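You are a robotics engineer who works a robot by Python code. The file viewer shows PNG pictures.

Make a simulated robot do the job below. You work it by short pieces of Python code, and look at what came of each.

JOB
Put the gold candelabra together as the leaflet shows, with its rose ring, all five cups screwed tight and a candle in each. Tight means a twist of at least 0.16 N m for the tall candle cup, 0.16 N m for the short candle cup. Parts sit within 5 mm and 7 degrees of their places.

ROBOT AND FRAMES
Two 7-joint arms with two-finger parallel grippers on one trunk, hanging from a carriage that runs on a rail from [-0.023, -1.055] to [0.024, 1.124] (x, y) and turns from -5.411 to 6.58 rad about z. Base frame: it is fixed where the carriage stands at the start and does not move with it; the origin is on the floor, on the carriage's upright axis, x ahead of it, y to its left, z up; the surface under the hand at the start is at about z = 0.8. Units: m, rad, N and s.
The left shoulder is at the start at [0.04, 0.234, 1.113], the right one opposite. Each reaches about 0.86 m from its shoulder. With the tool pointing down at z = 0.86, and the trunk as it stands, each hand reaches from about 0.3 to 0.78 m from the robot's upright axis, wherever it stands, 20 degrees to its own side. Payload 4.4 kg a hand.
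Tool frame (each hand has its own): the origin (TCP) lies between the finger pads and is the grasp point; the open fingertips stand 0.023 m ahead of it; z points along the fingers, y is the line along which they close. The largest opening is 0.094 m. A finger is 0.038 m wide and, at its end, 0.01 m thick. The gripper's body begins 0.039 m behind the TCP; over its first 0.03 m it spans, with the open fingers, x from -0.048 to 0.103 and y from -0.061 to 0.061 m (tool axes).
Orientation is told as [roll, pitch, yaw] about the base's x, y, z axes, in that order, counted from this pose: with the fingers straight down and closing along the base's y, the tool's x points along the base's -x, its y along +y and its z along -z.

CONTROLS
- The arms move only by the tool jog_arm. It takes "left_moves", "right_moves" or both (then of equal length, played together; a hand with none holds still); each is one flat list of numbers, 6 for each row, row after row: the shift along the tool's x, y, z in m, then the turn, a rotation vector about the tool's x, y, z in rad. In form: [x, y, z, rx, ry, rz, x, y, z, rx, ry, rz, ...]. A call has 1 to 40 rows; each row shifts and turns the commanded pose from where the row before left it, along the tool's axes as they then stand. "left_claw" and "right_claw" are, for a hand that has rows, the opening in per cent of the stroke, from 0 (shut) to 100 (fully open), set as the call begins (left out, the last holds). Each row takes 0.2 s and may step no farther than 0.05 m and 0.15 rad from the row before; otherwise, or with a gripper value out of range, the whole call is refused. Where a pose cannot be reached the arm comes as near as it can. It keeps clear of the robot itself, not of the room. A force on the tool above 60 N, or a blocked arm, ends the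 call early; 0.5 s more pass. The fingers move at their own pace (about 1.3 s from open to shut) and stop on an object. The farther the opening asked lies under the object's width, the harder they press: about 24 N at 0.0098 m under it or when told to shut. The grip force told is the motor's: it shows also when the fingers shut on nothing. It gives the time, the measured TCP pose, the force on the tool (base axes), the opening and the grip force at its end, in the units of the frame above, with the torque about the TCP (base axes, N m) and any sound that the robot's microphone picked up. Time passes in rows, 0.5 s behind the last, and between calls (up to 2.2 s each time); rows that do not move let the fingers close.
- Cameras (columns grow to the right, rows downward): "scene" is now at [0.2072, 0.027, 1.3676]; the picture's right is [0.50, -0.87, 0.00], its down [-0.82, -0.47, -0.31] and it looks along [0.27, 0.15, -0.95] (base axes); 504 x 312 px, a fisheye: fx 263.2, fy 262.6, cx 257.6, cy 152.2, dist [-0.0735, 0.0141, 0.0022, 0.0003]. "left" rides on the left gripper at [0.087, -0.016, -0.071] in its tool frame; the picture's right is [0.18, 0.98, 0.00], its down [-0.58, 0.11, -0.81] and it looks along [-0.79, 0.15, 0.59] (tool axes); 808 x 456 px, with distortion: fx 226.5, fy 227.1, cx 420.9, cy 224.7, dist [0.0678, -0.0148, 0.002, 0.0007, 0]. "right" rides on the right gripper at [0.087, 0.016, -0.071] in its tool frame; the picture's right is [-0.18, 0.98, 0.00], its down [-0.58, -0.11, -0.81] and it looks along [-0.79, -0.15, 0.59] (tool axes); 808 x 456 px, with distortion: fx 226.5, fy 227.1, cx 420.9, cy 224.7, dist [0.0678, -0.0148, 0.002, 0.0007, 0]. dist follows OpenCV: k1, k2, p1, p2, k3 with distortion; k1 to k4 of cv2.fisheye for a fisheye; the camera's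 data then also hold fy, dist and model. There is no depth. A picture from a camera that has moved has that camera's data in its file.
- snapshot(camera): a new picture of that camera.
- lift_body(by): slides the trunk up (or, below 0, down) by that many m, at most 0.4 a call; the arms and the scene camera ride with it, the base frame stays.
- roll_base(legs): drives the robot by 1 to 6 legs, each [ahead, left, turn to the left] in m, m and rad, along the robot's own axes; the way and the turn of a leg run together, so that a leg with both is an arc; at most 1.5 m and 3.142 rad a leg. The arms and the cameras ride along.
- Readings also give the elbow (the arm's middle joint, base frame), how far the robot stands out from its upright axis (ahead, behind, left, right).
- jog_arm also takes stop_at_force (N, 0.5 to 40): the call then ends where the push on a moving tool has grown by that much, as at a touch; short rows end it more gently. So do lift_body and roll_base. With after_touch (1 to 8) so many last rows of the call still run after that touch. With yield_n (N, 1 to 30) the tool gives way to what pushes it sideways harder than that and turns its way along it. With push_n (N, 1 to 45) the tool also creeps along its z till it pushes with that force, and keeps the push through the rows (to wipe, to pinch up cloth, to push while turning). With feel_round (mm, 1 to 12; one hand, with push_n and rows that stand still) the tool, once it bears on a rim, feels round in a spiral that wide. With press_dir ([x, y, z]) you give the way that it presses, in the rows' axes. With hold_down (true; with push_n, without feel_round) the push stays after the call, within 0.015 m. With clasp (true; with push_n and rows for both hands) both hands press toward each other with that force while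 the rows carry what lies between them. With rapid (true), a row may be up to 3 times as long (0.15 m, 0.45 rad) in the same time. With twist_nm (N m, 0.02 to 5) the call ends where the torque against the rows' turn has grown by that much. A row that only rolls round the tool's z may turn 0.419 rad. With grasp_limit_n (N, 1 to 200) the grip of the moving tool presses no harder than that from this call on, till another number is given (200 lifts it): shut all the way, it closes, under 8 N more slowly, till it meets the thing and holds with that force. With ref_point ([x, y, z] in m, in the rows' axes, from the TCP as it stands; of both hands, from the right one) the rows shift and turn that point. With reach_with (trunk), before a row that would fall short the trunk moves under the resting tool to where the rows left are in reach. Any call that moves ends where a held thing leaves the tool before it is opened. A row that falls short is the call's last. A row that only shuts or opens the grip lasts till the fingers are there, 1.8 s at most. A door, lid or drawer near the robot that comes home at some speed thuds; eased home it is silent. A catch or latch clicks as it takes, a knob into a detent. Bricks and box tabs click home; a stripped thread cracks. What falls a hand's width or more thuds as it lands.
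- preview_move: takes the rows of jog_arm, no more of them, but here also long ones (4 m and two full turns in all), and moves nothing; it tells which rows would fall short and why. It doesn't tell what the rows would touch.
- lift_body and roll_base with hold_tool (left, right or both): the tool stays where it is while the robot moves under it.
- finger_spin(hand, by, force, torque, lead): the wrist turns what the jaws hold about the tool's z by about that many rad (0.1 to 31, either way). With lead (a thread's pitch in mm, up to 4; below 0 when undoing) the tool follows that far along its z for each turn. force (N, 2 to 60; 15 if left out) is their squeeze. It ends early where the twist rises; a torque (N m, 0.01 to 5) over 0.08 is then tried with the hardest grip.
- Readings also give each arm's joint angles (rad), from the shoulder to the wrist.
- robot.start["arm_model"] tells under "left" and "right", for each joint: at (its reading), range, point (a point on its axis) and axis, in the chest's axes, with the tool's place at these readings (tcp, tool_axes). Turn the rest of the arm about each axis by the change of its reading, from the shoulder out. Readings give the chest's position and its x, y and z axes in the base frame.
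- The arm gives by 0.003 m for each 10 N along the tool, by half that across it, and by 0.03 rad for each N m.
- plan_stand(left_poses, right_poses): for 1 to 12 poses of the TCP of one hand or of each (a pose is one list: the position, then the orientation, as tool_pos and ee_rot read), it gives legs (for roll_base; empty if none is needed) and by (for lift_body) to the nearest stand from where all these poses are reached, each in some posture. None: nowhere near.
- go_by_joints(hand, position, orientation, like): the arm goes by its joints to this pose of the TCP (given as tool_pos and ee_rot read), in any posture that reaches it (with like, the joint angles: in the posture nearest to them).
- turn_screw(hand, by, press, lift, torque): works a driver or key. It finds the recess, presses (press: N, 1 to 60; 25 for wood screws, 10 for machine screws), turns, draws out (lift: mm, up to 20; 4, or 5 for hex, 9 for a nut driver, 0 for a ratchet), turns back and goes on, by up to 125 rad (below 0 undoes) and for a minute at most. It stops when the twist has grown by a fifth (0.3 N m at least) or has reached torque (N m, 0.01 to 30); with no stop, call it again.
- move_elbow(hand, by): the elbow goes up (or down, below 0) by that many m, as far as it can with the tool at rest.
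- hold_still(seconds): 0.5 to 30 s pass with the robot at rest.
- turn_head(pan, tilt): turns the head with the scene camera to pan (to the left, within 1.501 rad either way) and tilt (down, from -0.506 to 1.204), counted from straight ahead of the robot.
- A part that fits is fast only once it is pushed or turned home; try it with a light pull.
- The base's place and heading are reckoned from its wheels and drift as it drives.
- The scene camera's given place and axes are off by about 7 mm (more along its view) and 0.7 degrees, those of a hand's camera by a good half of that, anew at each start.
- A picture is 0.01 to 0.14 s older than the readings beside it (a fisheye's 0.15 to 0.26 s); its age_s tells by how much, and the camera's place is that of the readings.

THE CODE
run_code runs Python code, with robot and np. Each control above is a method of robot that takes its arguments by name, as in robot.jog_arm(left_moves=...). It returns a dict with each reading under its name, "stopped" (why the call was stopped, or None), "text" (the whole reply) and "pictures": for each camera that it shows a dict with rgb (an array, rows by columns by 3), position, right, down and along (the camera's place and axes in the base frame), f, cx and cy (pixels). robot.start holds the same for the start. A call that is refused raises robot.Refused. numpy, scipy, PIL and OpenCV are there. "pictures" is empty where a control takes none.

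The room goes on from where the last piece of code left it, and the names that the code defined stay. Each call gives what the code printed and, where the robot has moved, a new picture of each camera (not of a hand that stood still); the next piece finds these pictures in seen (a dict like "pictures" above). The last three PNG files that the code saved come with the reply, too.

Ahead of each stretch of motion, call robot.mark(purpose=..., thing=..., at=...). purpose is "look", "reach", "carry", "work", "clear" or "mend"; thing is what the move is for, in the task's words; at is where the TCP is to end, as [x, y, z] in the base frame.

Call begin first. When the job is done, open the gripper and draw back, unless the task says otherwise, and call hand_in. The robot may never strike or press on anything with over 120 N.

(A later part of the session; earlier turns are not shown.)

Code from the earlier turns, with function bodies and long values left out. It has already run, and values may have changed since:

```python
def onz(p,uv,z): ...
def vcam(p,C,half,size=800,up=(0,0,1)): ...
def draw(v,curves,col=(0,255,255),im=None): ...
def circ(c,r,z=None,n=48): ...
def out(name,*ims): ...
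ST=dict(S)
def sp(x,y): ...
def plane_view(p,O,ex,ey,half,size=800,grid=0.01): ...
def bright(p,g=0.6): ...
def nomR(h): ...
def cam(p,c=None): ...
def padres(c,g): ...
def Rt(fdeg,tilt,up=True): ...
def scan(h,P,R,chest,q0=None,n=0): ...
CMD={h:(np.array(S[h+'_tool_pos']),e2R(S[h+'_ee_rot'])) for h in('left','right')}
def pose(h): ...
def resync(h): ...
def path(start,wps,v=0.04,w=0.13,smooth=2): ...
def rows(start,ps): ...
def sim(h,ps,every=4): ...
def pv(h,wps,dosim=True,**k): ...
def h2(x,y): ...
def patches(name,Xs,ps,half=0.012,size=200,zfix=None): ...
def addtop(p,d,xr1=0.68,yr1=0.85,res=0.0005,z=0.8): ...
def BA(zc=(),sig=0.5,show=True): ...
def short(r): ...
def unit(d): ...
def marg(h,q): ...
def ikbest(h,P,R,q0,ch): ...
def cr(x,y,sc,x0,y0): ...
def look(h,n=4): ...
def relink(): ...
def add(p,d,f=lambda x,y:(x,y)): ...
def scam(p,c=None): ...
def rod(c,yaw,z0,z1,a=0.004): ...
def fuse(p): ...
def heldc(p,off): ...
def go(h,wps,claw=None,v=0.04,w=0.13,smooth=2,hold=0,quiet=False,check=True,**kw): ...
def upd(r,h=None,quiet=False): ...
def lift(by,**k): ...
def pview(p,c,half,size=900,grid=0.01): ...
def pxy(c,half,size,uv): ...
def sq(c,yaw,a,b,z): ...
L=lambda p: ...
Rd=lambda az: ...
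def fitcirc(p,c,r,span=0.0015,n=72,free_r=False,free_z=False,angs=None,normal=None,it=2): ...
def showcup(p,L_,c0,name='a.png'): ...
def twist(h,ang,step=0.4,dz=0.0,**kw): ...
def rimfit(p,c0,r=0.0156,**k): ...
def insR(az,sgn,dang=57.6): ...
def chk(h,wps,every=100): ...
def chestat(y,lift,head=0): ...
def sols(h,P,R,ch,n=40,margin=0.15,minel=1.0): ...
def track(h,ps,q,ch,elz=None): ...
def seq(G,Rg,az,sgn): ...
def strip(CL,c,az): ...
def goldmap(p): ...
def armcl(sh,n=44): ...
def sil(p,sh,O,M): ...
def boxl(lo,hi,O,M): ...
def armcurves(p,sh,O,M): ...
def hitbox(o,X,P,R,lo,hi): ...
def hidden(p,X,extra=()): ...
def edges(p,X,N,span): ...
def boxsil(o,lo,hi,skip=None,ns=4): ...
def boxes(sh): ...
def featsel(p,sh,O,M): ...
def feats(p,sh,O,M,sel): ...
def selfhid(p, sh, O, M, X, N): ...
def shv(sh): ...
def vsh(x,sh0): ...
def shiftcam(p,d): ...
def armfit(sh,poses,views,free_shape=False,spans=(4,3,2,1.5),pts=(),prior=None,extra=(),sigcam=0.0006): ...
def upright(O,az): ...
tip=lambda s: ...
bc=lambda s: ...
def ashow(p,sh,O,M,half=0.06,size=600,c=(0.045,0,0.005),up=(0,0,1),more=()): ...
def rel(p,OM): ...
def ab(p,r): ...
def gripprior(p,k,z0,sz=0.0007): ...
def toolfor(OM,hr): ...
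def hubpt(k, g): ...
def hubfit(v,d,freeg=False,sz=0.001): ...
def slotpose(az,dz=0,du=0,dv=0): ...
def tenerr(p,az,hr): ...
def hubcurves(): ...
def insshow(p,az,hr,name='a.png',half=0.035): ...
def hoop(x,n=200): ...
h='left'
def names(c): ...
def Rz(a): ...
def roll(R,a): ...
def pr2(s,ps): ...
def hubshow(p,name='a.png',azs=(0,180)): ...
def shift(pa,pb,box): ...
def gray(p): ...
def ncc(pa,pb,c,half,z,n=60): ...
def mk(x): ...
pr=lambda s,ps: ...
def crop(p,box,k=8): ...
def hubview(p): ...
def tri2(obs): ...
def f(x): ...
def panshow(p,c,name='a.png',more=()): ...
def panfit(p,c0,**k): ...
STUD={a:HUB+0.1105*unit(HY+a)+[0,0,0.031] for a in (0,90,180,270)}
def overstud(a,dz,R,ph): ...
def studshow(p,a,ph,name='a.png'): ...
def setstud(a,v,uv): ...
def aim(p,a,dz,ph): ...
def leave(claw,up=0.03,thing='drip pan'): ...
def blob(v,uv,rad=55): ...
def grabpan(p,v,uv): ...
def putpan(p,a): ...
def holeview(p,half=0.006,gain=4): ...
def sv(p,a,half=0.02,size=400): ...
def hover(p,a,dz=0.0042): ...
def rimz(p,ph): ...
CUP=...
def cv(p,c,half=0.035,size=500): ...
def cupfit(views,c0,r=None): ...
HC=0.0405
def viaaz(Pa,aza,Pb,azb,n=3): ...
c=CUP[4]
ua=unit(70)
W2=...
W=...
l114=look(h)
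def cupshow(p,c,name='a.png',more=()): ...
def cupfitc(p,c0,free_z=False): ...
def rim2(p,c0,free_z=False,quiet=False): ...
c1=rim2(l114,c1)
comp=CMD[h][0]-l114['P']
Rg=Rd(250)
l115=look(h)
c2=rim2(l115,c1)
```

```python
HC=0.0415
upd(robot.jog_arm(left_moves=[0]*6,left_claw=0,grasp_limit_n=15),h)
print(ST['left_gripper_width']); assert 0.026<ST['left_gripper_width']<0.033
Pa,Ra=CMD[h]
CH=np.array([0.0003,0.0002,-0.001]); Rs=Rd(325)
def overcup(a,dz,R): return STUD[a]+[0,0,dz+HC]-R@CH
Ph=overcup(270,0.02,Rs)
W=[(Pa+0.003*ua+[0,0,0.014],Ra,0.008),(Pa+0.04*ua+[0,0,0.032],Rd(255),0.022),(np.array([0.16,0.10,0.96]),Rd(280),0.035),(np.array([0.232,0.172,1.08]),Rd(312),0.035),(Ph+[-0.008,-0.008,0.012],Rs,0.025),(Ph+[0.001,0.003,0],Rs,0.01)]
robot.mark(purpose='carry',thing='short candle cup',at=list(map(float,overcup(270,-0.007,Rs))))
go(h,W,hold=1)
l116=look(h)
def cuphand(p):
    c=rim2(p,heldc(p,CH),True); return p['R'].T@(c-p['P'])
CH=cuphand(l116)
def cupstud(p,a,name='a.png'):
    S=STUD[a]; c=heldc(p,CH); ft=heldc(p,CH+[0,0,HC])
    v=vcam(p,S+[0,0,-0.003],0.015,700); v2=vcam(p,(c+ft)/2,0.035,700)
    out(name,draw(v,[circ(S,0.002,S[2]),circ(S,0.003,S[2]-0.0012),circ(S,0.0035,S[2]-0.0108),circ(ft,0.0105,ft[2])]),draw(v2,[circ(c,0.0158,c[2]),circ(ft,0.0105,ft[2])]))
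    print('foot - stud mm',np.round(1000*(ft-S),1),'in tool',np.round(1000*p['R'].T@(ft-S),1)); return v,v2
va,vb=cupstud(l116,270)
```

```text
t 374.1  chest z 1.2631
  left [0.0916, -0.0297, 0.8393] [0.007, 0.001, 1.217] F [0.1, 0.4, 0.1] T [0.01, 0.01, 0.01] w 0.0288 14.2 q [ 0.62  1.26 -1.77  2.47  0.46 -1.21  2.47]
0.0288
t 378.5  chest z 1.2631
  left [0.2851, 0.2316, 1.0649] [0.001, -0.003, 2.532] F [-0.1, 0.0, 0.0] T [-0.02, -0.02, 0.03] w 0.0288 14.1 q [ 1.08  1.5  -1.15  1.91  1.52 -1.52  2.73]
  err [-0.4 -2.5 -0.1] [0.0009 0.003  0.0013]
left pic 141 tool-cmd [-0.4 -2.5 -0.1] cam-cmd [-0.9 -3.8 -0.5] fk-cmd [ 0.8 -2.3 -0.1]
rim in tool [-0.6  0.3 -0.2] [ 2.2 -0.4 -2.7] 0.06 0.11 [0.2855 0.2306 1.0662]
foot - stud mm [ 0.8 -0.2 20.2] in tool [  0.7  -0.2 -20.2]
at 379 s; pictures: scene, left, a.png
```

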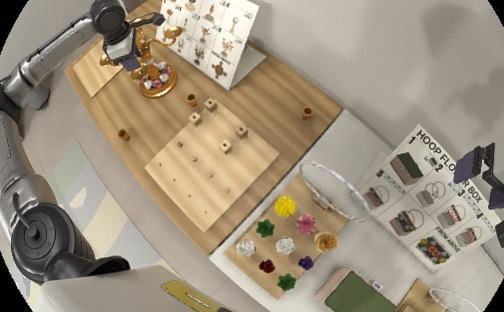

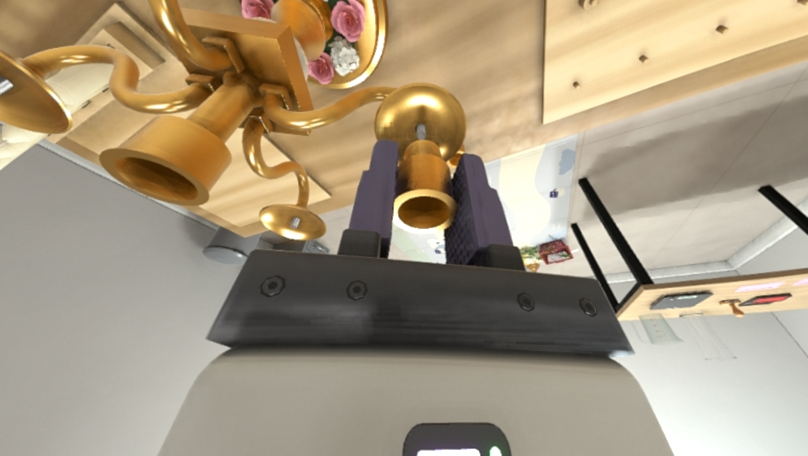

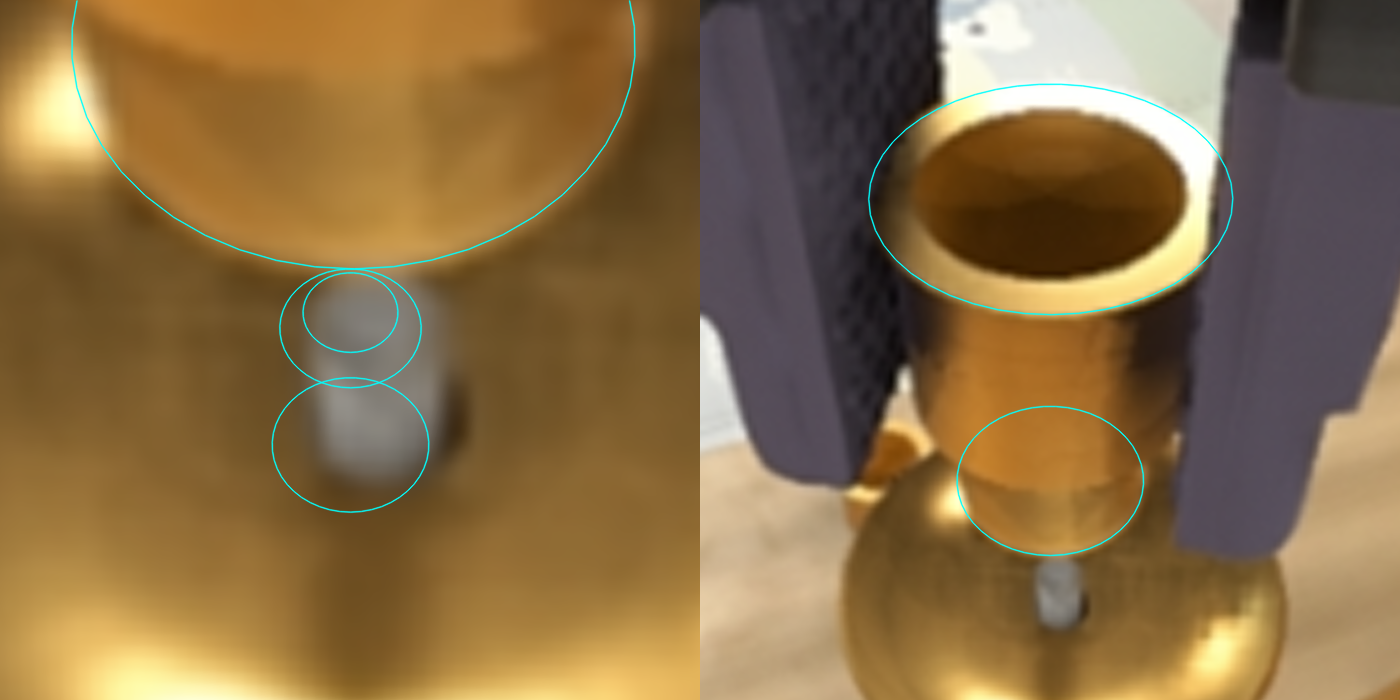

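```python
CH=np.array([0.0006,0.0002,-0.0012])
def setstud2(a,v,uv):
    z=STUD[a][2]; S=onz(v,np.array([uv],float),z-0.0108)[0]; S[2]=z; print('stud',a,S,'moved',np.round(1000*(S-STUD[a]),1)); STUD[a]=S
setstud2(270,va,(380,431))
def panrim(p,a,free_z=True,c0=None):
    az=np.degrees(np.arctan2(p['R'][1,0],p['R'][0,0])); c=STUD[a]+[0,0,-0.0062] if c0 is None else c0
    c,rr,e=fitcirc(p,c,0.029,span=0.003,it=3,free_z=free_z,angs=az+np.arange(-80,81,4)); print('pan rim - stud',np.round(1000*(c-STUD[a]),1),round(e,2)); return c
pr0=panrim(l116,270); pr0f=panrim(l116,270,False)
Pc_,Rc=aim(l116,270,0.002,CH+[0,0,HC])
go(h,[(Pc_+[0,0,0.006],Rc,0.008),(Pc_,Rc,0.004)],hold=1)
l117=look(h); va,vb=cupstud(l117,270); pr1=panrim(l117,270); pr1f=panrim(l117,270,False)
v=vcam(l117,STUD[270],0.04,700); out('b.png',draw(v,[circ(pr1f,0.029,pr1f[2])]))
```

```text
stud 270 [0.2845 0.2323 1.0045] moved [-0.1  1.5  0. ]
pan rim - stud [-1.   0.8 -6.7] 0.06
pan rim - stud [-0.8  0.8 -6.2] 0.06
t 380.2  chest z 1.2631
  left [0.2845, 0.233, 1.0479] [0.001, -0.003, 2.532] F [-0.6, 0.2, -0.9] T [-0.05, 0.01, 0.0] w 0.0288 14.1 q [ 1.04  1.5  -1.17  1.9   1.5  -1.47  2.72]
  err [-0.4 -3.   0.8] [0.0009 0.003  0.0013]
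left pic 142 tool-cmd [-0.4 -3.   0.8] cam-cmd [-1.4 -3.2 -1.1] fk-cmd [ 1.1 -2.  -0.3]
foot - stud mm [-0.3  0.1  2.1] in tool [-0.3  0.1 -2.1]
pan rim - stud [-0.9  0.5 -5.6] 0.03
pan rim - stud [-1.2  0.6 -6.2] 0.05
at 380 s; pictures: scene, left, a.png, b.png
```

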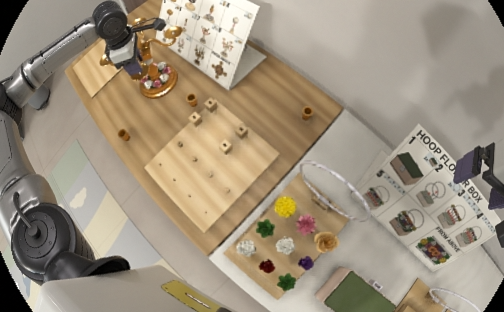

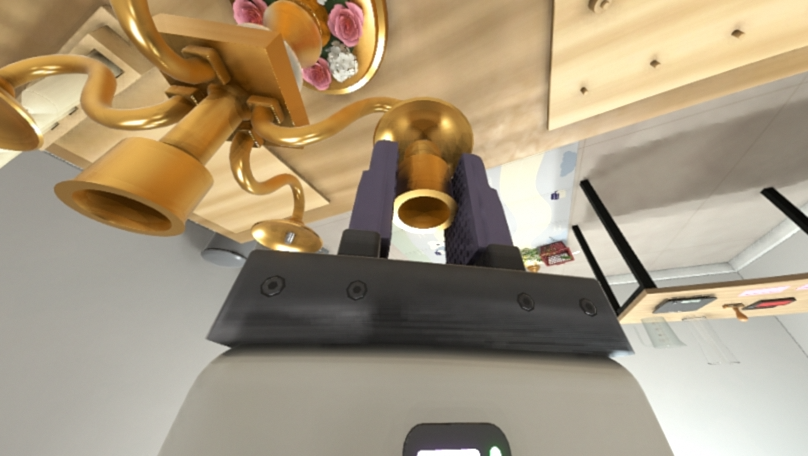

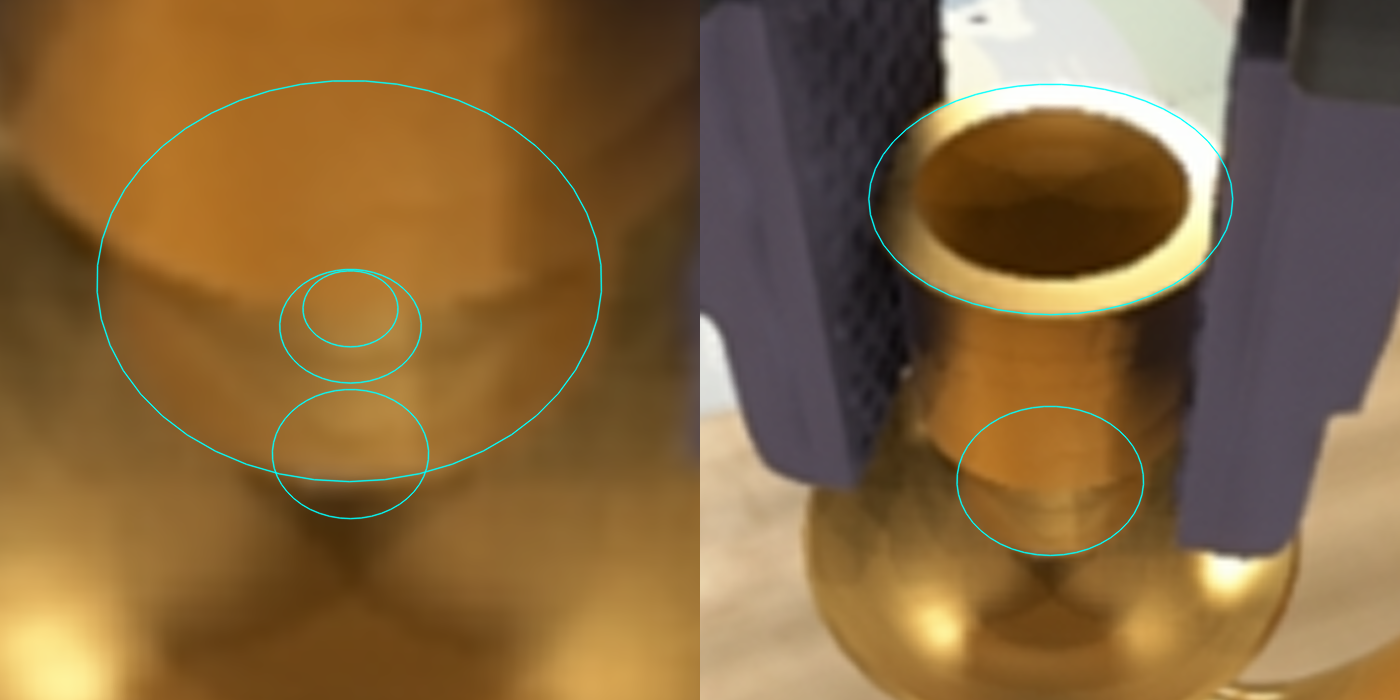

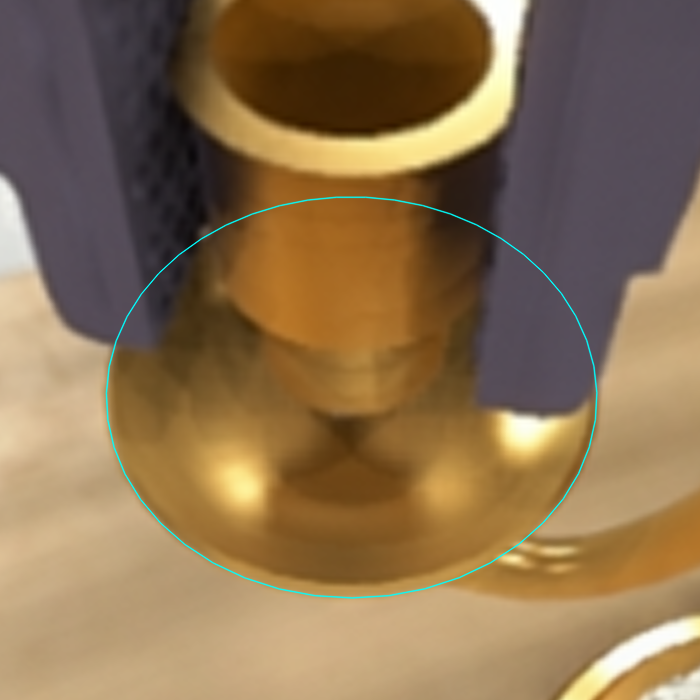

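```python
Pa,Ra=CMD[h]
r=go(h,[(Pa+[0.0002,-0.0002,-0.013],Ra,0.002)],smooth=0,stop_at_force=3)
l118=look(h); va,vb=cupstud(l118,270); pr1=panrim(l118,270)
```

```text
t 382.0 STOP stopped in row 7 (left hand): the force on the tool changed by as much as was asked; the commanded pose now li chest z 1.2631
  left [0.2836, 0.2338, 1.0379] [0.001, -0.003, 2.532] F [-0.3, -0.8, 0.3] T [0.04, -0.03, -0.02] w 0.0288 14.2 q [ 1.03  1.5  -1.18  1.9   1.48 -1.45  2.72]
  err [-1.5 -2.   0. ] [0.0009 0.003  0.0013]
left pic 143 tool-cmd [-1.5 -2.   0. ] cam-cmd [-1.9 -2.8 -1.3] fk-cmd [-0.1 -2.1 -0.1]
foot - stud mm [-0.9  0.7 -7.6] in tool [-1.1 -0.   7.6]
pan rim - stud [-1.6  1.6 -6.7] 0.05
at 382 s; pictures: scene, left, a.png
```

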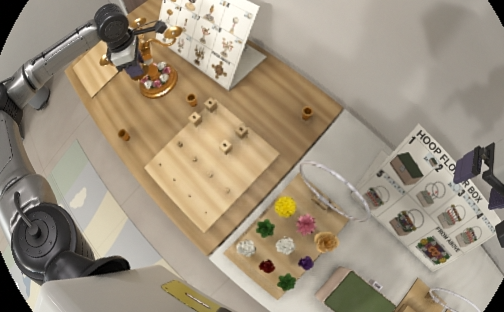

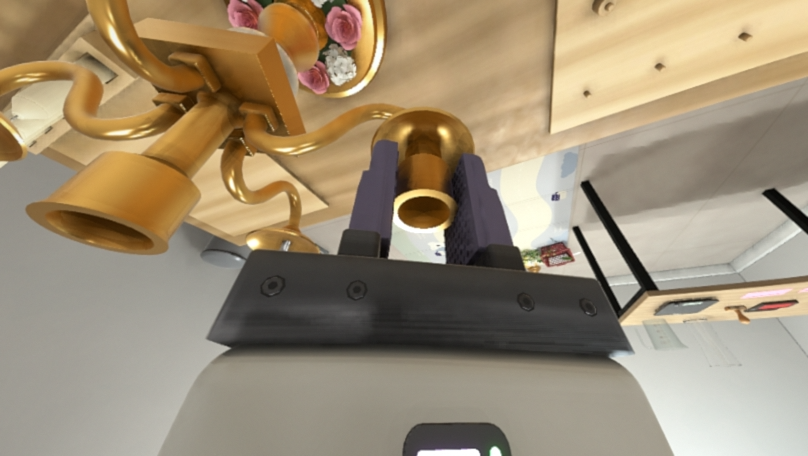

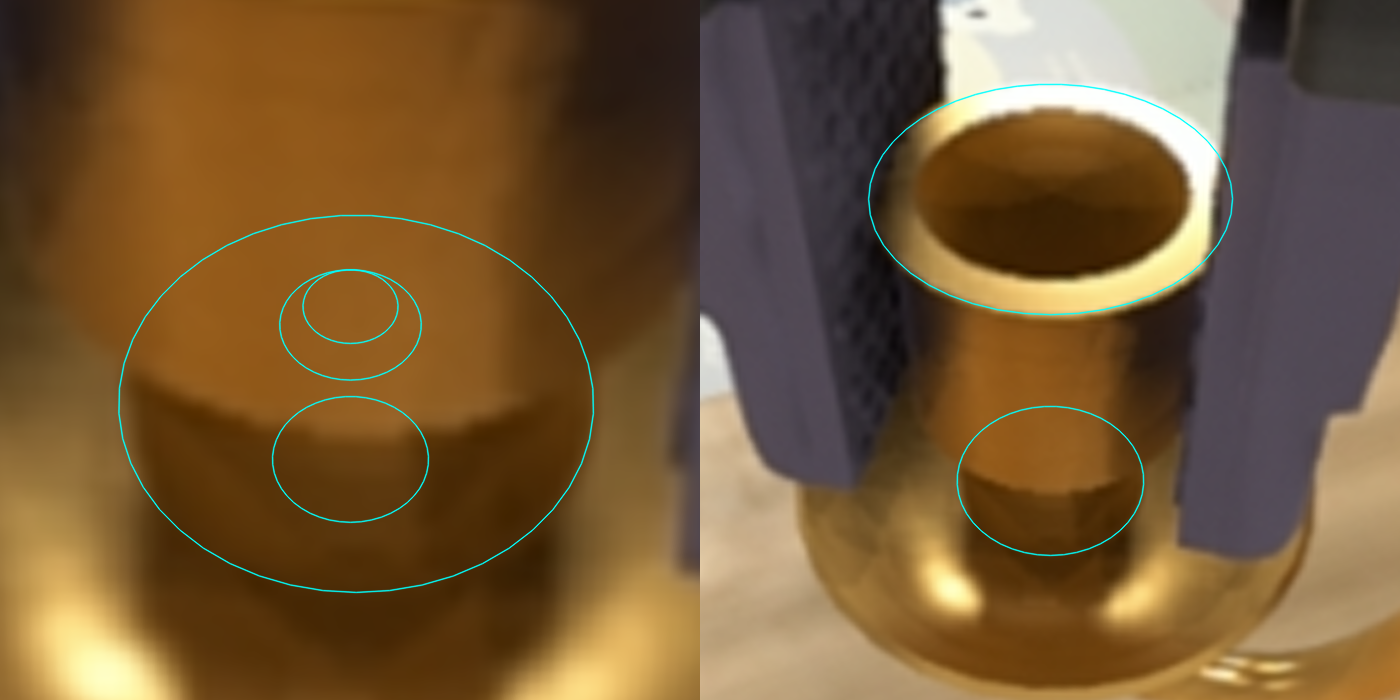

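```python
robot.mark(purpose='work',thing='short candle cup',at=list(map(float,CMD[h][0]-[0,0,0.003])))
r=twist(h,5.5,push_n=3,twist_nm=0.1,grasp_limit_n=10)
l119=look(h); c=rim2(l119,heldc(l119,CH),True); pr1=panrim(l119,270); print(np.round(1000*(CMD[h][0]-l119['P']),1))
```

```text
t 385.8  chest z 1.2631
  left [0.2844, 0.2337, 1.0374] [-0.002, -0.007, -2.972] F [-1.5, -1.2, 1.5] T [-0.07, 0.05, 0.06] w 0.0288 9.7 q [ 0.9   1.49 -1.03  1.89  1.48 -1.46 -2.78]
left pic 144 tool-cmd [-0.7 -2.1  0. ] cam-cmd [-0.2 -2.6 -0.7] fk-cmd [ 0.4 -2.5 -0.3]
rim in tool [-0.2  0.1 -0.7] [ 1.3 -0.3 -2.1] 0.06 0.17 [0.2852 0.2336 1.0384]
pan rim - stud [1.  2.2 0.1] 0.13
[0.4 2.4 0.4]
at 386 s; pictures: scene, left
```

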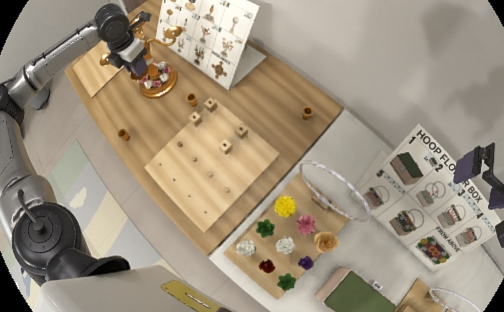

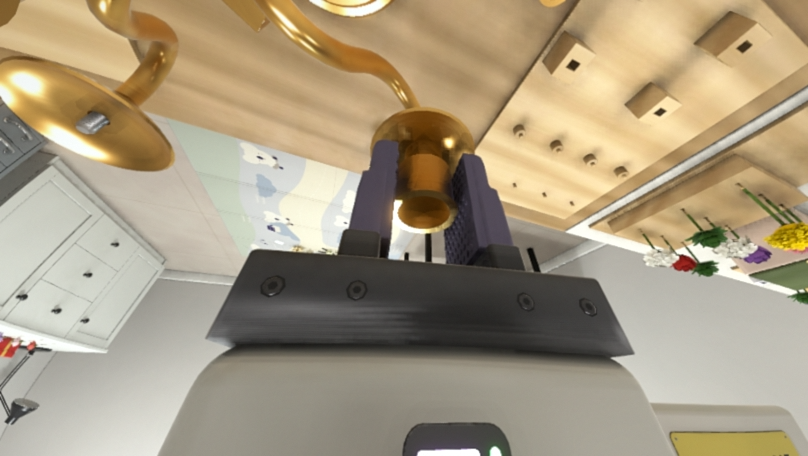

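```python
def rimin(p,zt=None):
    c0=heldc(p,CH); a,_,ea=fitcirc(p,c0,0.0121,span=0.003,it=3,free_z=True); a,_,ea=fitcirc(p,a,0.0121,span=0.001,it=2,free_z=True)
    b,_,eb=fitcirc(p,a,0.0158,span=0.0013,it=2,free_z=True)
    ta,tb=p['R'].T@(a-p['P']),p['R'].T@(b-p['P']); print('rim in tool',np.round(1000*ta,1),np.round(1000*tb,1),round(ea,2),round(eb,2),'rim z',round((a[2]+b[2])/2,4)); return (ta+tb)/2
def rewind(q7to=2.75):
    upd(robot.jog_arm(left_moves=[0]*6,left_claw=42),h,quiet=True)
    twist(h,-(q7to-ST['left_joint angles'][6]),step=0.41)
    p=look(h); t=rimin(p); return p,t
def regrip(t,force=10):
    Pa,Ra=CMD[h]; d=np.array([t[0]-0.0003,t[1]-0.0002,0]); d=np.clip(d,-0.003,0.003)
    if np.linalg.norm(d)>0.0007: go(h,[(Pa+Ra@d,Ra,0.002)],smooth=0,claw=0,hold=3,grasp_limit_n=force,quiet=True)
    else: upd(robot.jog_arm(left_moves=[0]*6,left_claw=0,grasp_limit_n=force),h,quiet=True)
    print('grip',ST['left_gripper_width'],ST['left_gripper_force'],'F',ST['left_ft_force'])
p,t=rewind(); out('a.png',p['rgb'])
```

```text
t 389.9  chest z 1.2636
  left [0.2842, 0.2342, 1.0364] [0.005, -0.005, 2.566] F [-0.9, 0.1, -0.3] T [0.03, 0.0, 0.0] w 0.0399 0.1 q [ 0.86  1.49 -1.    1.89  1.48 -1.46  2.75]
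left pic 145 tool-cmd [-0.9 -1.6 -1. ] cam-cmd [-0.1 -3.1  0. ] fk-cmd [ 0.1 -1.8 -0.8]
rim in tool [-0.5  0.7 -0.7] [ 2.1  0.1 -2.9] 0.06 0.05 rim z 1.0387
at 390 s; pictures: scene, left, a.png
```

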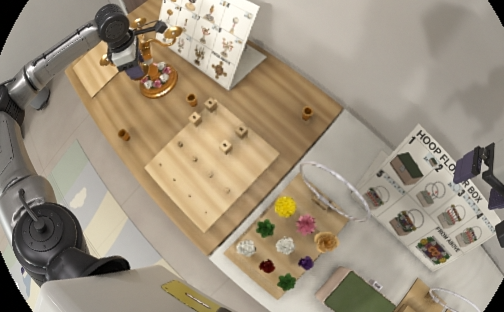

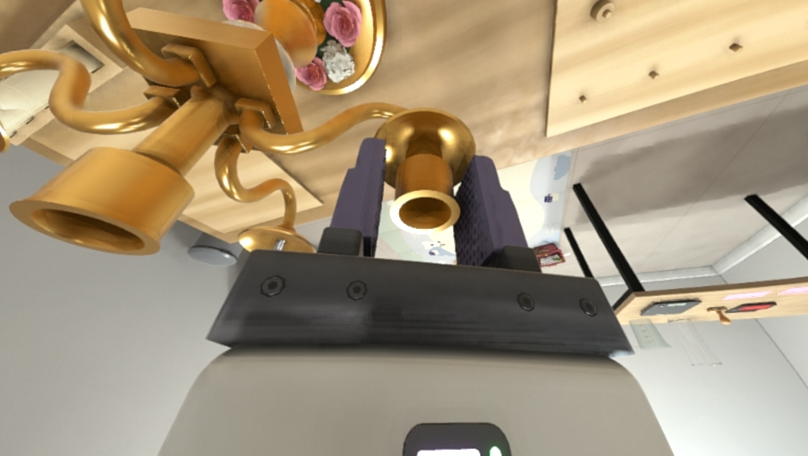

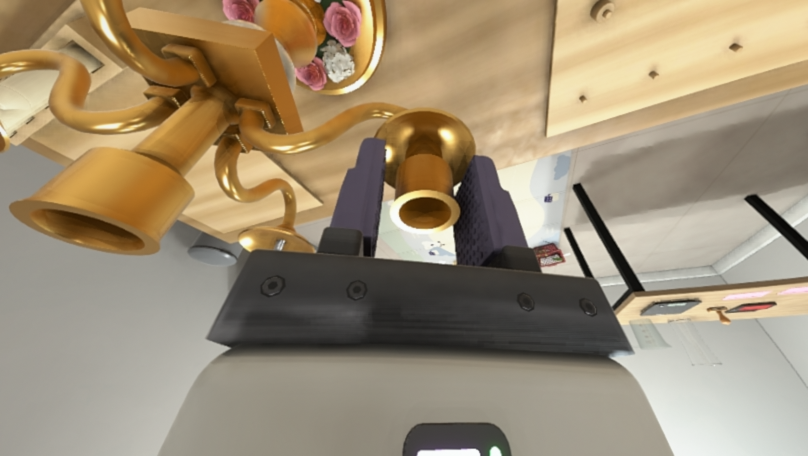

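```python
def rimin(p):
    c0=heldc(p,CH); a,_,ea=fitcirc(p,c0,0.0121,span=0.003,it=3); b,_,eb=fitcirc(p,a,0.0158,span=0.0013,it=2)
    ta,tb=p['R'].T@(a-p['P']),p['R'].T@(b-p['P']); print('rim in tool',np.round(1000*ta,1),np.round(1000*tb,1),round(ea,2),round(eb,2)); return (ta+tb)/2
def stroke():
    r=twist(h,ST['left_joint angles'][6]+2.8,push_n=3,twist_nm=0.1); return r
t=rimin(p)
regrip(t); r=stroke()
if not r['stopped']:
    p,t=rewind(); regrip(t); r=stroke()
```

```text
rim in tool [ 0.1  0.6 -1.2] [ 0.4  0.8 -1.2] 0.09 0.23
grip 0.0296 9.7 F [-0.5, -0.3, -0.5]
t 394.9  chest z 1.2636
  left [0.2828, 0.232, 1.0349] [0.0, -0.004, -2.995] F [-2.2, -2.6, 3.7] T [0.02, 0.01, 0.01] w 0.0295 8.8 q [ 0.77  1.48 -0.9   1.9   1.47 -1.47 -2.8 ]
t 399.3  chest z 1.2629
  left [0.2852, 0.2329, 1.0356] [0.005, -0.008, 2.57] F [-0.3, 0.0, -0.2] T [-0.02, 0.02, 0.01] w 0.0394 0.0 q [ 0.72  1.47 -0.85  1.89  1.46 -1.48  2.76]
left pic 146 tool-cmd [ 0.1 -2.9  0.7] cam-cmd [ 0.4 -2.8 -0. ] fk-cmd [ 1.8 -2.3  0.1]
rim in tool [-0.4  1.  -1.2] [-0.2  1.4 -1.2] 0.06 0.25
grip 0.0298 6.4 F [0.1, 0.7, -1.2]
t 404.1  chest z 1.2629
  left [0.2843, 0.2328, 1.0333] [-0.004, -0.006, -2.997] F [-2.4, -2.3, 3.4] T [0.05, 0.02, 0.04] w 0.0301 8.9 q [ 0.66  1.47 -0.8   1.9   1.45 -1.48 -2.8 ]
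at 404 s; pictures: scene, left
```

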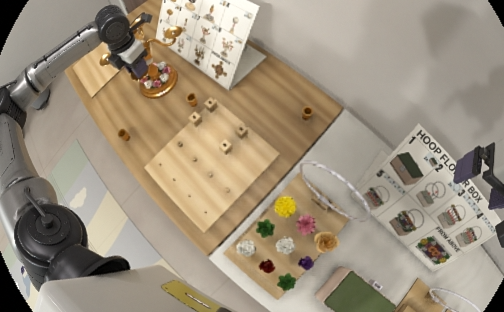

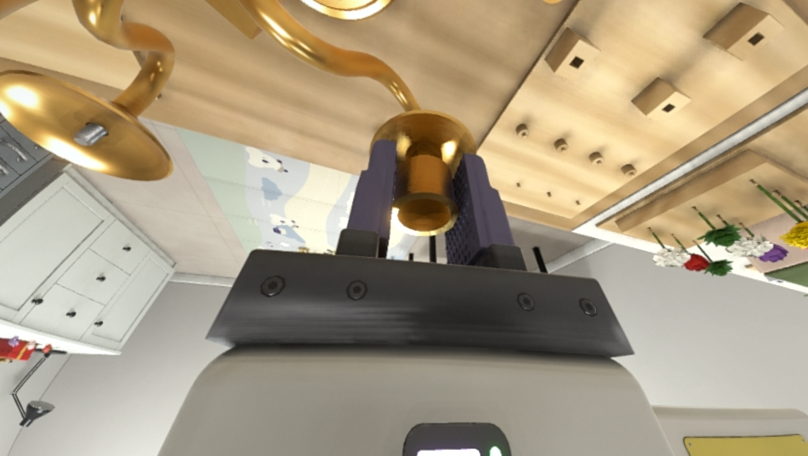

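```python
p,t=rewind(); out('a.png',p['rgb']); regrip(t); r=stroke()
```

```text
t 408.6  chest z 1.2627
  left [0.2841, 0.233, 1.0324] [0.002, -0.005, 2.568] F [0.5, -0.4, 0.0] T [0.0, 0.06, 0.0] w 0.0399 0.1 q [ 0.63  1.47 -0.76  1.89  1.45 -1.49  2.76]
left pic 147 tool-cmd [ 0.1 -2.3 -0.9] cam-cmd [ 0.6 -2.8 -1.3] fk-cmd [ 1.5 -2.  -1.3]
rim in tool [-1.5  0.6 -1.2] [-0.9  0.5 -1.2] 0.38 0.2
grip 0.0303 9.5 F [0.6, 0.4, 0.1]
t 412.0 STOP stopped in row 8 (left hand): the torque grew by the amount asked; the commanded pose is now the measured one chest z 1.2626
  left [0.2816, 0.2334, 1.0291] [0.002, 0.004, -0.199] F [0.9, -0.6, -0.3] T [-0.05, 0.01, -0.03] w 0.0289 8.3 q [ 0.61  1.47 -0.74  1.89  1.45 -1.48 -0.01]
at 412 s; pictures: scene, left, a.png
```

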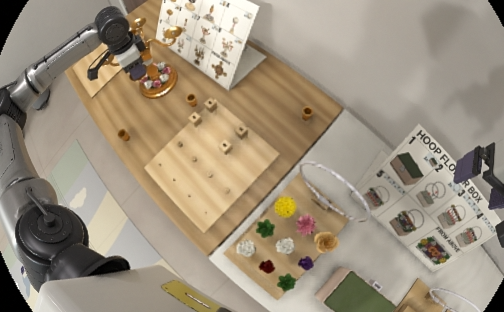

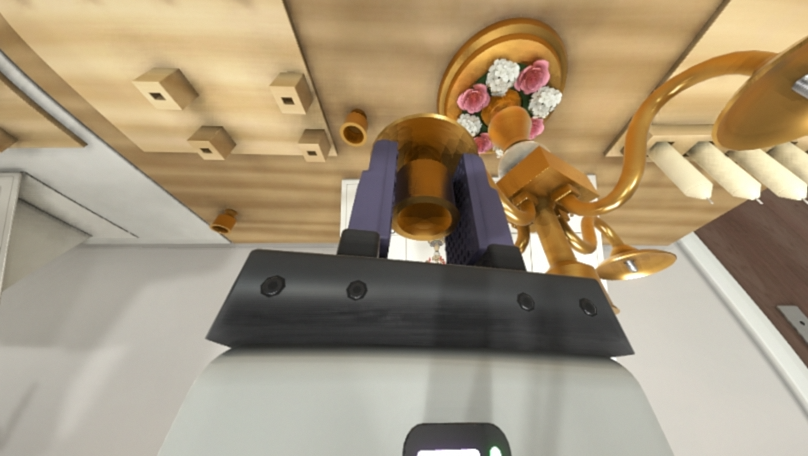

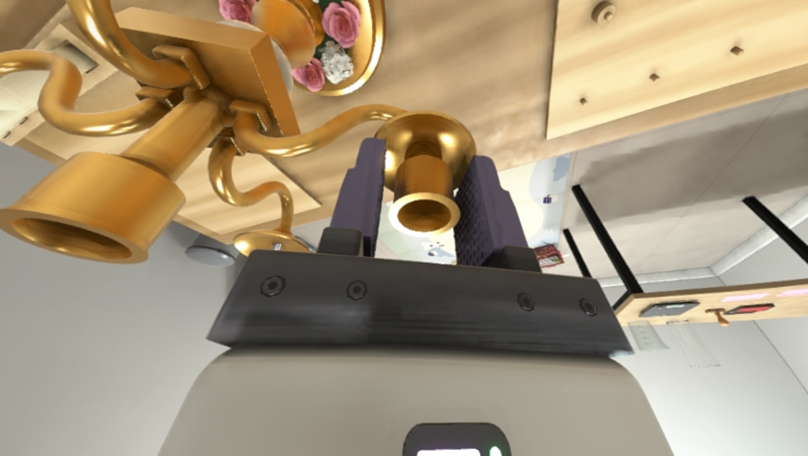

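```python
l120=look(h)
def rimfree(p,z0=-0.004):
    best=None
    for dx in (-0.003,0,0.003):
        c0=heldc(p,np.array([dx,0,z0])); a,_,ea=fitcirc(p,c0,0.0121,span=0.003,it=3,free_z=True)
        if best is None or ea<best[1]: best=(a,ea)
    a=best[0]; b,_,eb=fitcirc(p,a,0.0158,span=0.0013,it=2,free_z=True)
    ta,tb=p['R'].T@(a-p['P']),p['R'].T@(b-p['P']); print('rim in tool',np.round(1000*ta,1),np.round(1000*tb,1),round(best[1],2),round(eb,2),a,b); return a
a_=rimfree(l120); pr=panrim(l120,270)
cupshow(l120,a_,more=[circ(pr,0.029,pr[2])])
```

```text
left pic 148 tool-cmd [-1.  -2.5  0. ] cam-cmd [ 0.8 -2.1 -0.5] fk-cmd [ 1.3 -1.1  0.4]
rim in tool [ 2.4 -0.2 -6.7] [ 3.7 -0.2 -7.8] 0.09 0.15 [0.2801 0.2339 1.0356] [0.2788 0.2341 1.0367]
pan rim - stud [-3.3  1.6 -3.1] 0.15
at 412 s; pictures: a.png
```

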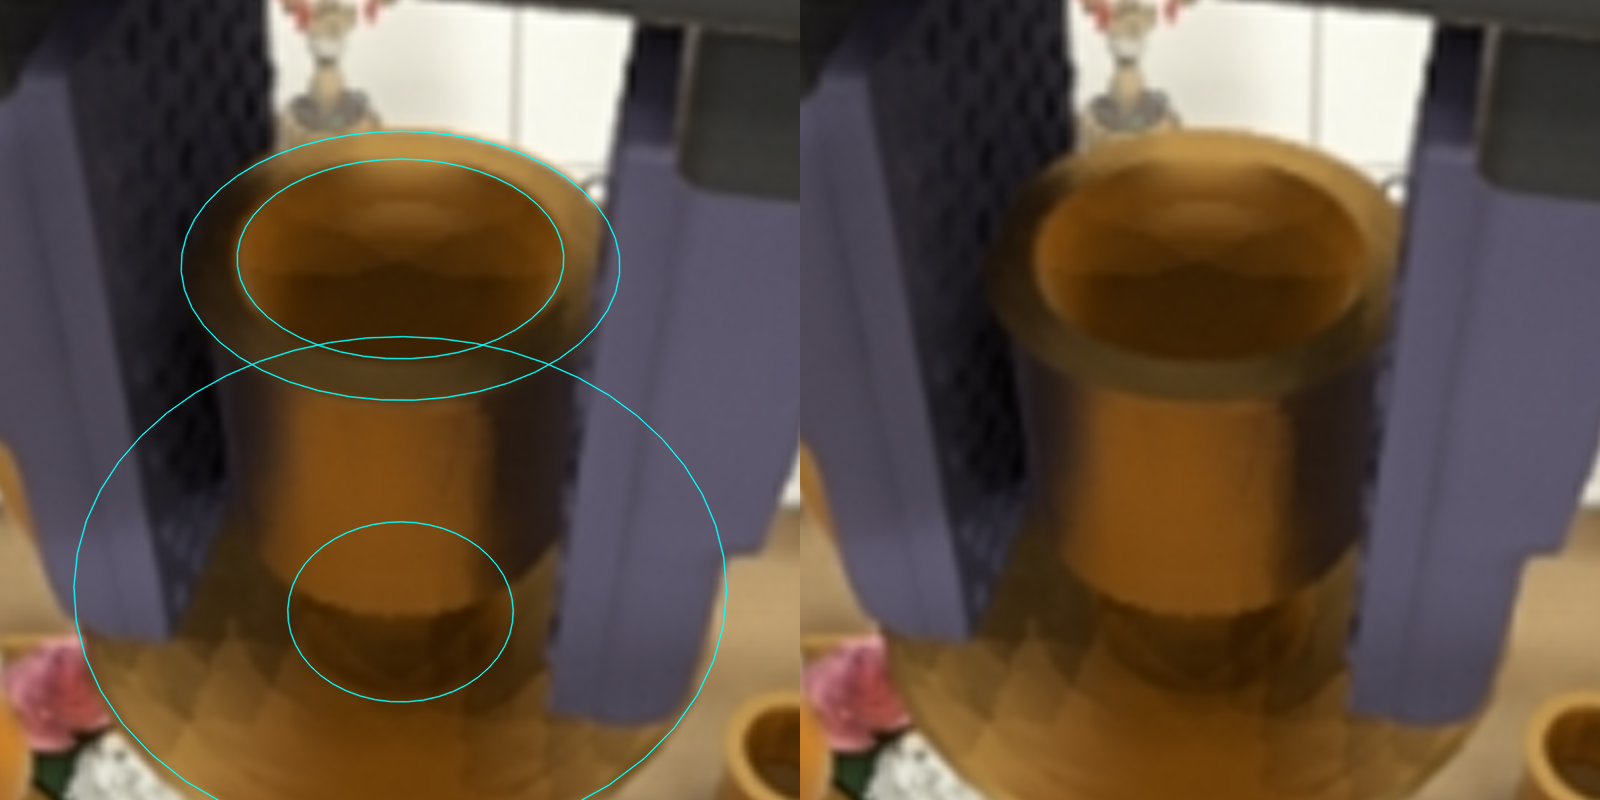

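```python
r=upd(robot.finger_spin(hand='left',by=3,force=15,torque=0.22,lead=1.0),h); resync(h)
print(r['stopped']); 
l121=look(h); a_=rimfree(l121); cupshow(l121,a_)
```

```text
t 422.7 STOP the twist at the wrist rose to the torque asked for chest z 1.2627
  left [0.2812, 0.2344, 1.0299] [-0.001, 0.009, -0.365] F [0.3, -0.1, -0.6] T [0.01, 0.02, 0.02] w 0.0453 0.1 q [ 0.6   1.47 -0.74  1.89  1.45 -1.48 -0.18]
  >> fingers rolled: 0.017 | strokes: 2 | stopped: the twist at the wrist rose to the torque asked for
the twist at the wrist rose to the torque asked for
left pic 149 tool-cmd [0. 0. 0.] cam-cmd [ 1.  -0.   0.2] fk-cmd [ 1.3  0.6 -0.8]
rim in tool [-2.1 -0.5 -6.2] [-0.9 -0.7 -7. ] 0.08 0.1 [0.2835 0.2331 1.0361] [0.2823 0.2335 1.0369]
at 423 s; pictures: scene, left, a.png
```

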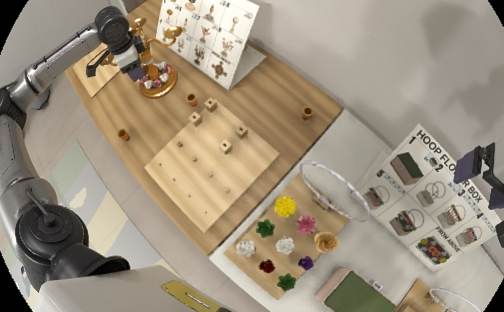

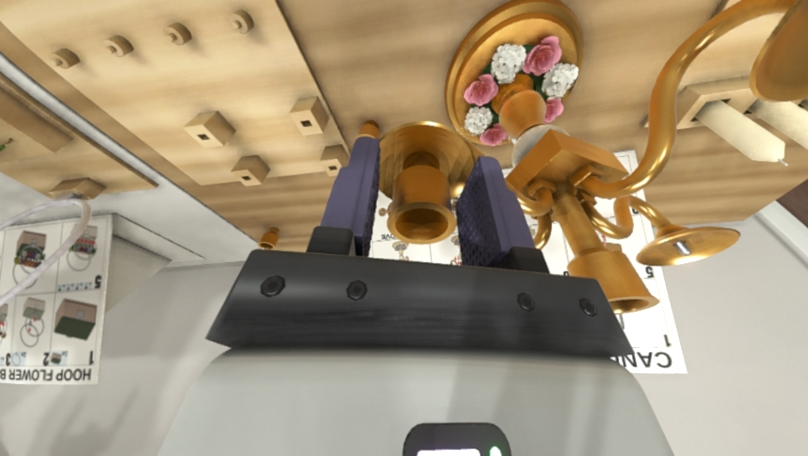

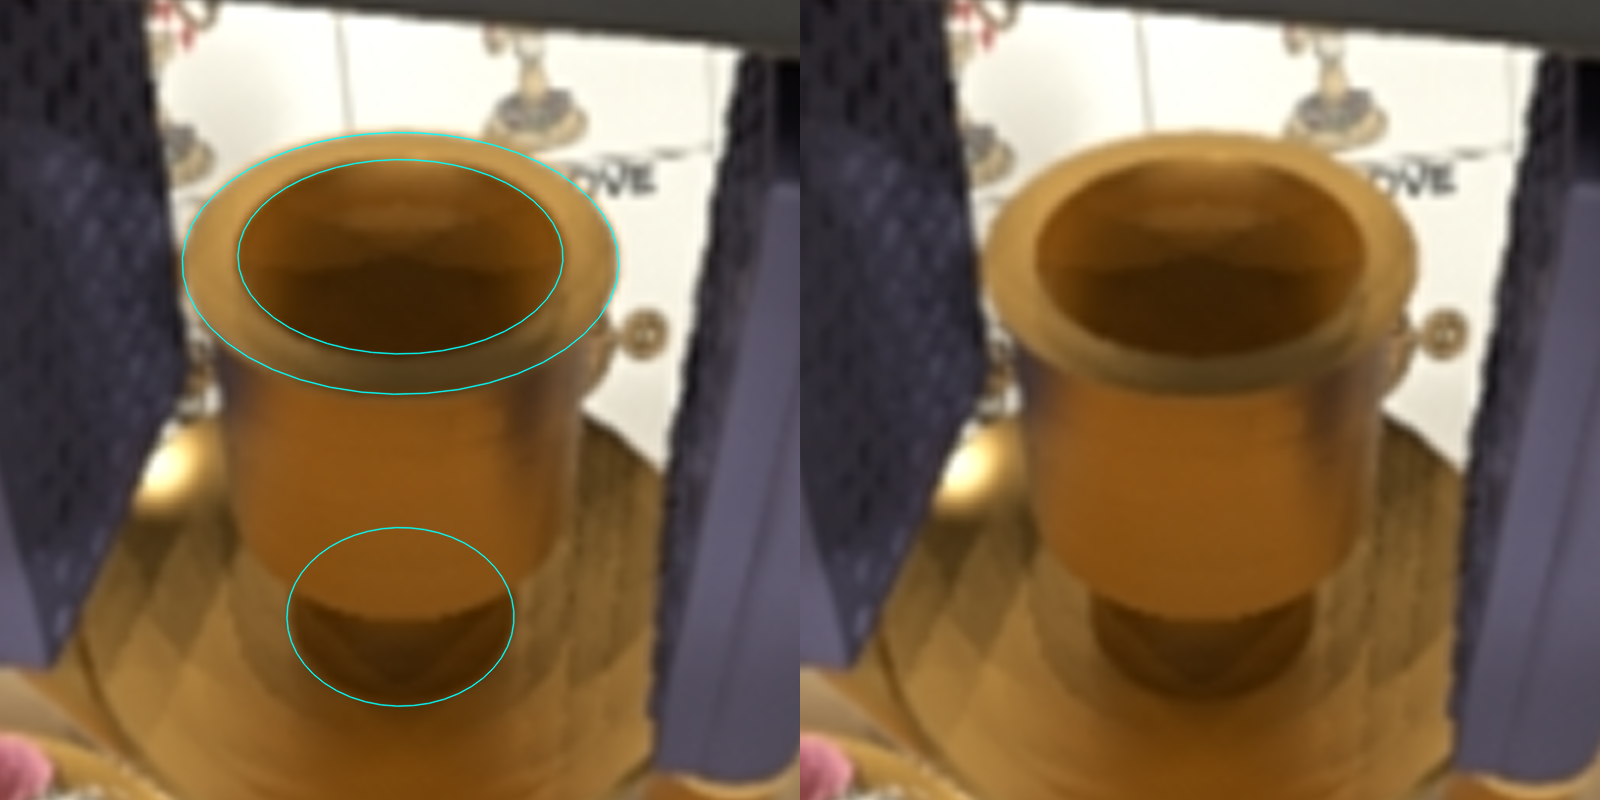

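```python
RIM={270:np.array([0.2835,0.2332,1.0357])}
Pa,Ra=CMD[h]; az0=np.degrees(np.arctan2(Ra[1,0],Ra[0,0])); print(az0)
c=CUP[2]; Rg=Rd(275)
W=[(Pa+[0,0,0.042],Rd(az0),0.018),(np.array([0.20,0.235,1.05]),Rd(200),0.035),(np.array([0.14,0.24,0.94]),Rd(255),0.035),(c+[0.002,0.003,0.033],Rg,0.02)]
chk(h,W+[(c,Rg),(c+[0,0,0.03],Rg),(np.array([0.17,0.30,1.0]),Rd(315)),(np.array([0.225,0.365,1.09]),Rd(345)),(STUD[180]+[0,0,0.06],Rd(352))],4)
robot.mark(purpose='clear',thing='short candle cup',at=list(map(float,W[0][0])))
go(h,W[:1],claw=52,smooth=0,quiet=True)
robot.mark(purpose='reach',thing='short candle cup',at=list(map(float,c)))
go(h,W[1:],w=0.145,hold=1)
l122=look(h); c1=rim2(l122,c); rim2(l122,c1,True); v=cupshow(l122,c1)
```

```text
159.08704047772497
0 [0.2812 0.2344 1.0345] [ 0.6   1.48 -0.73  1.9   1.46 -1.48 -0.18] 0.0 elbow [-0.04  0.26  1.23]
4 [0.2574 0.2346 1.0655] [ 0.6   1.6  -0.72  1.97  1.54 -1.45  0.03] 0.0 elbow [-0.07  0.26  1.27]
8 [0.2011 0.2352 1.0466] [ 0.54  1.8  -0.87  2.08  1.59 -1.2   0.51] 0.0 elbow [-0.1   0.25  1.33]
12 [0.1675 0.2377 0.9905] [ 0.48  1.82 -1.03  2.09  1.51 -1.    1.02] 0.0 elbow [-0.11  0.25  1.33]
16 [0.1387 0.2406 0.9288] [ 0.43  1.78 -1.17  2.05  1.39 -0.83  1.54] 0.0 elbow [-0.1   0.25  1.31]
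20 [0.1293 0.2417 0.8612] [ 0.38  1.66 -1.25  1.94  1.27 -0.74  1.89] 0.0001 elbow [-0.08  0.26  1.27]
24 [0.1553 0.279  0.9542] [ 0.49  1.78 -1.13  1.94  1.53 -0.92  2.12] 0.0 elbow [-0.1   0.25  1.31]
28 [0.198  0.3331 1.0458] [ 0.58  1.76 -0.91  1.76  1.68 -1.23  2.46] 0.0 elbow [-0.1   0.25  1.31]
32 [0.2465 0.3825 1.0625] [ 0.63  1.55 -0.72  1.49  1.56 -1.48  2.72] 0.0 elbow [-0.06  0.26  1.25]
every row is in reach
t 427.7  chest z 1.2627
  left [0.1307, 0.2418, 0.8732] [0.004, 0.005, 1.659] F [-0.5, 0.0, 0.0] T [-0.01, -0.02, -0.02] w 0.0491 0.1 q [ 0.36  1.68 -1.21  1.95  1.31 -0.75  1.86]
  err [ 0.3 -1.6  0. ] [-0.0053  0.0035  0.0009]
left pic 150 tool-cmd [ 0.3 -1.6  0. ] cam-cmd [ 0.5 -0.8 -0.2] fk-cmd [ 2.1 -0.8 -0.3]
rim in tool [-0.2  2.7 32.9] [-0.4  2.6 32.9] 0.13 0.21 [0.1281 0.2421 0.8402]
rim in tool [ 0.4  2.5 32.1] [ 1.1  2.4 31.3] 0.11 0.03 [0.1284 0.2411 0.8414]
at 428 s; pictures: scene, left, a.png
```

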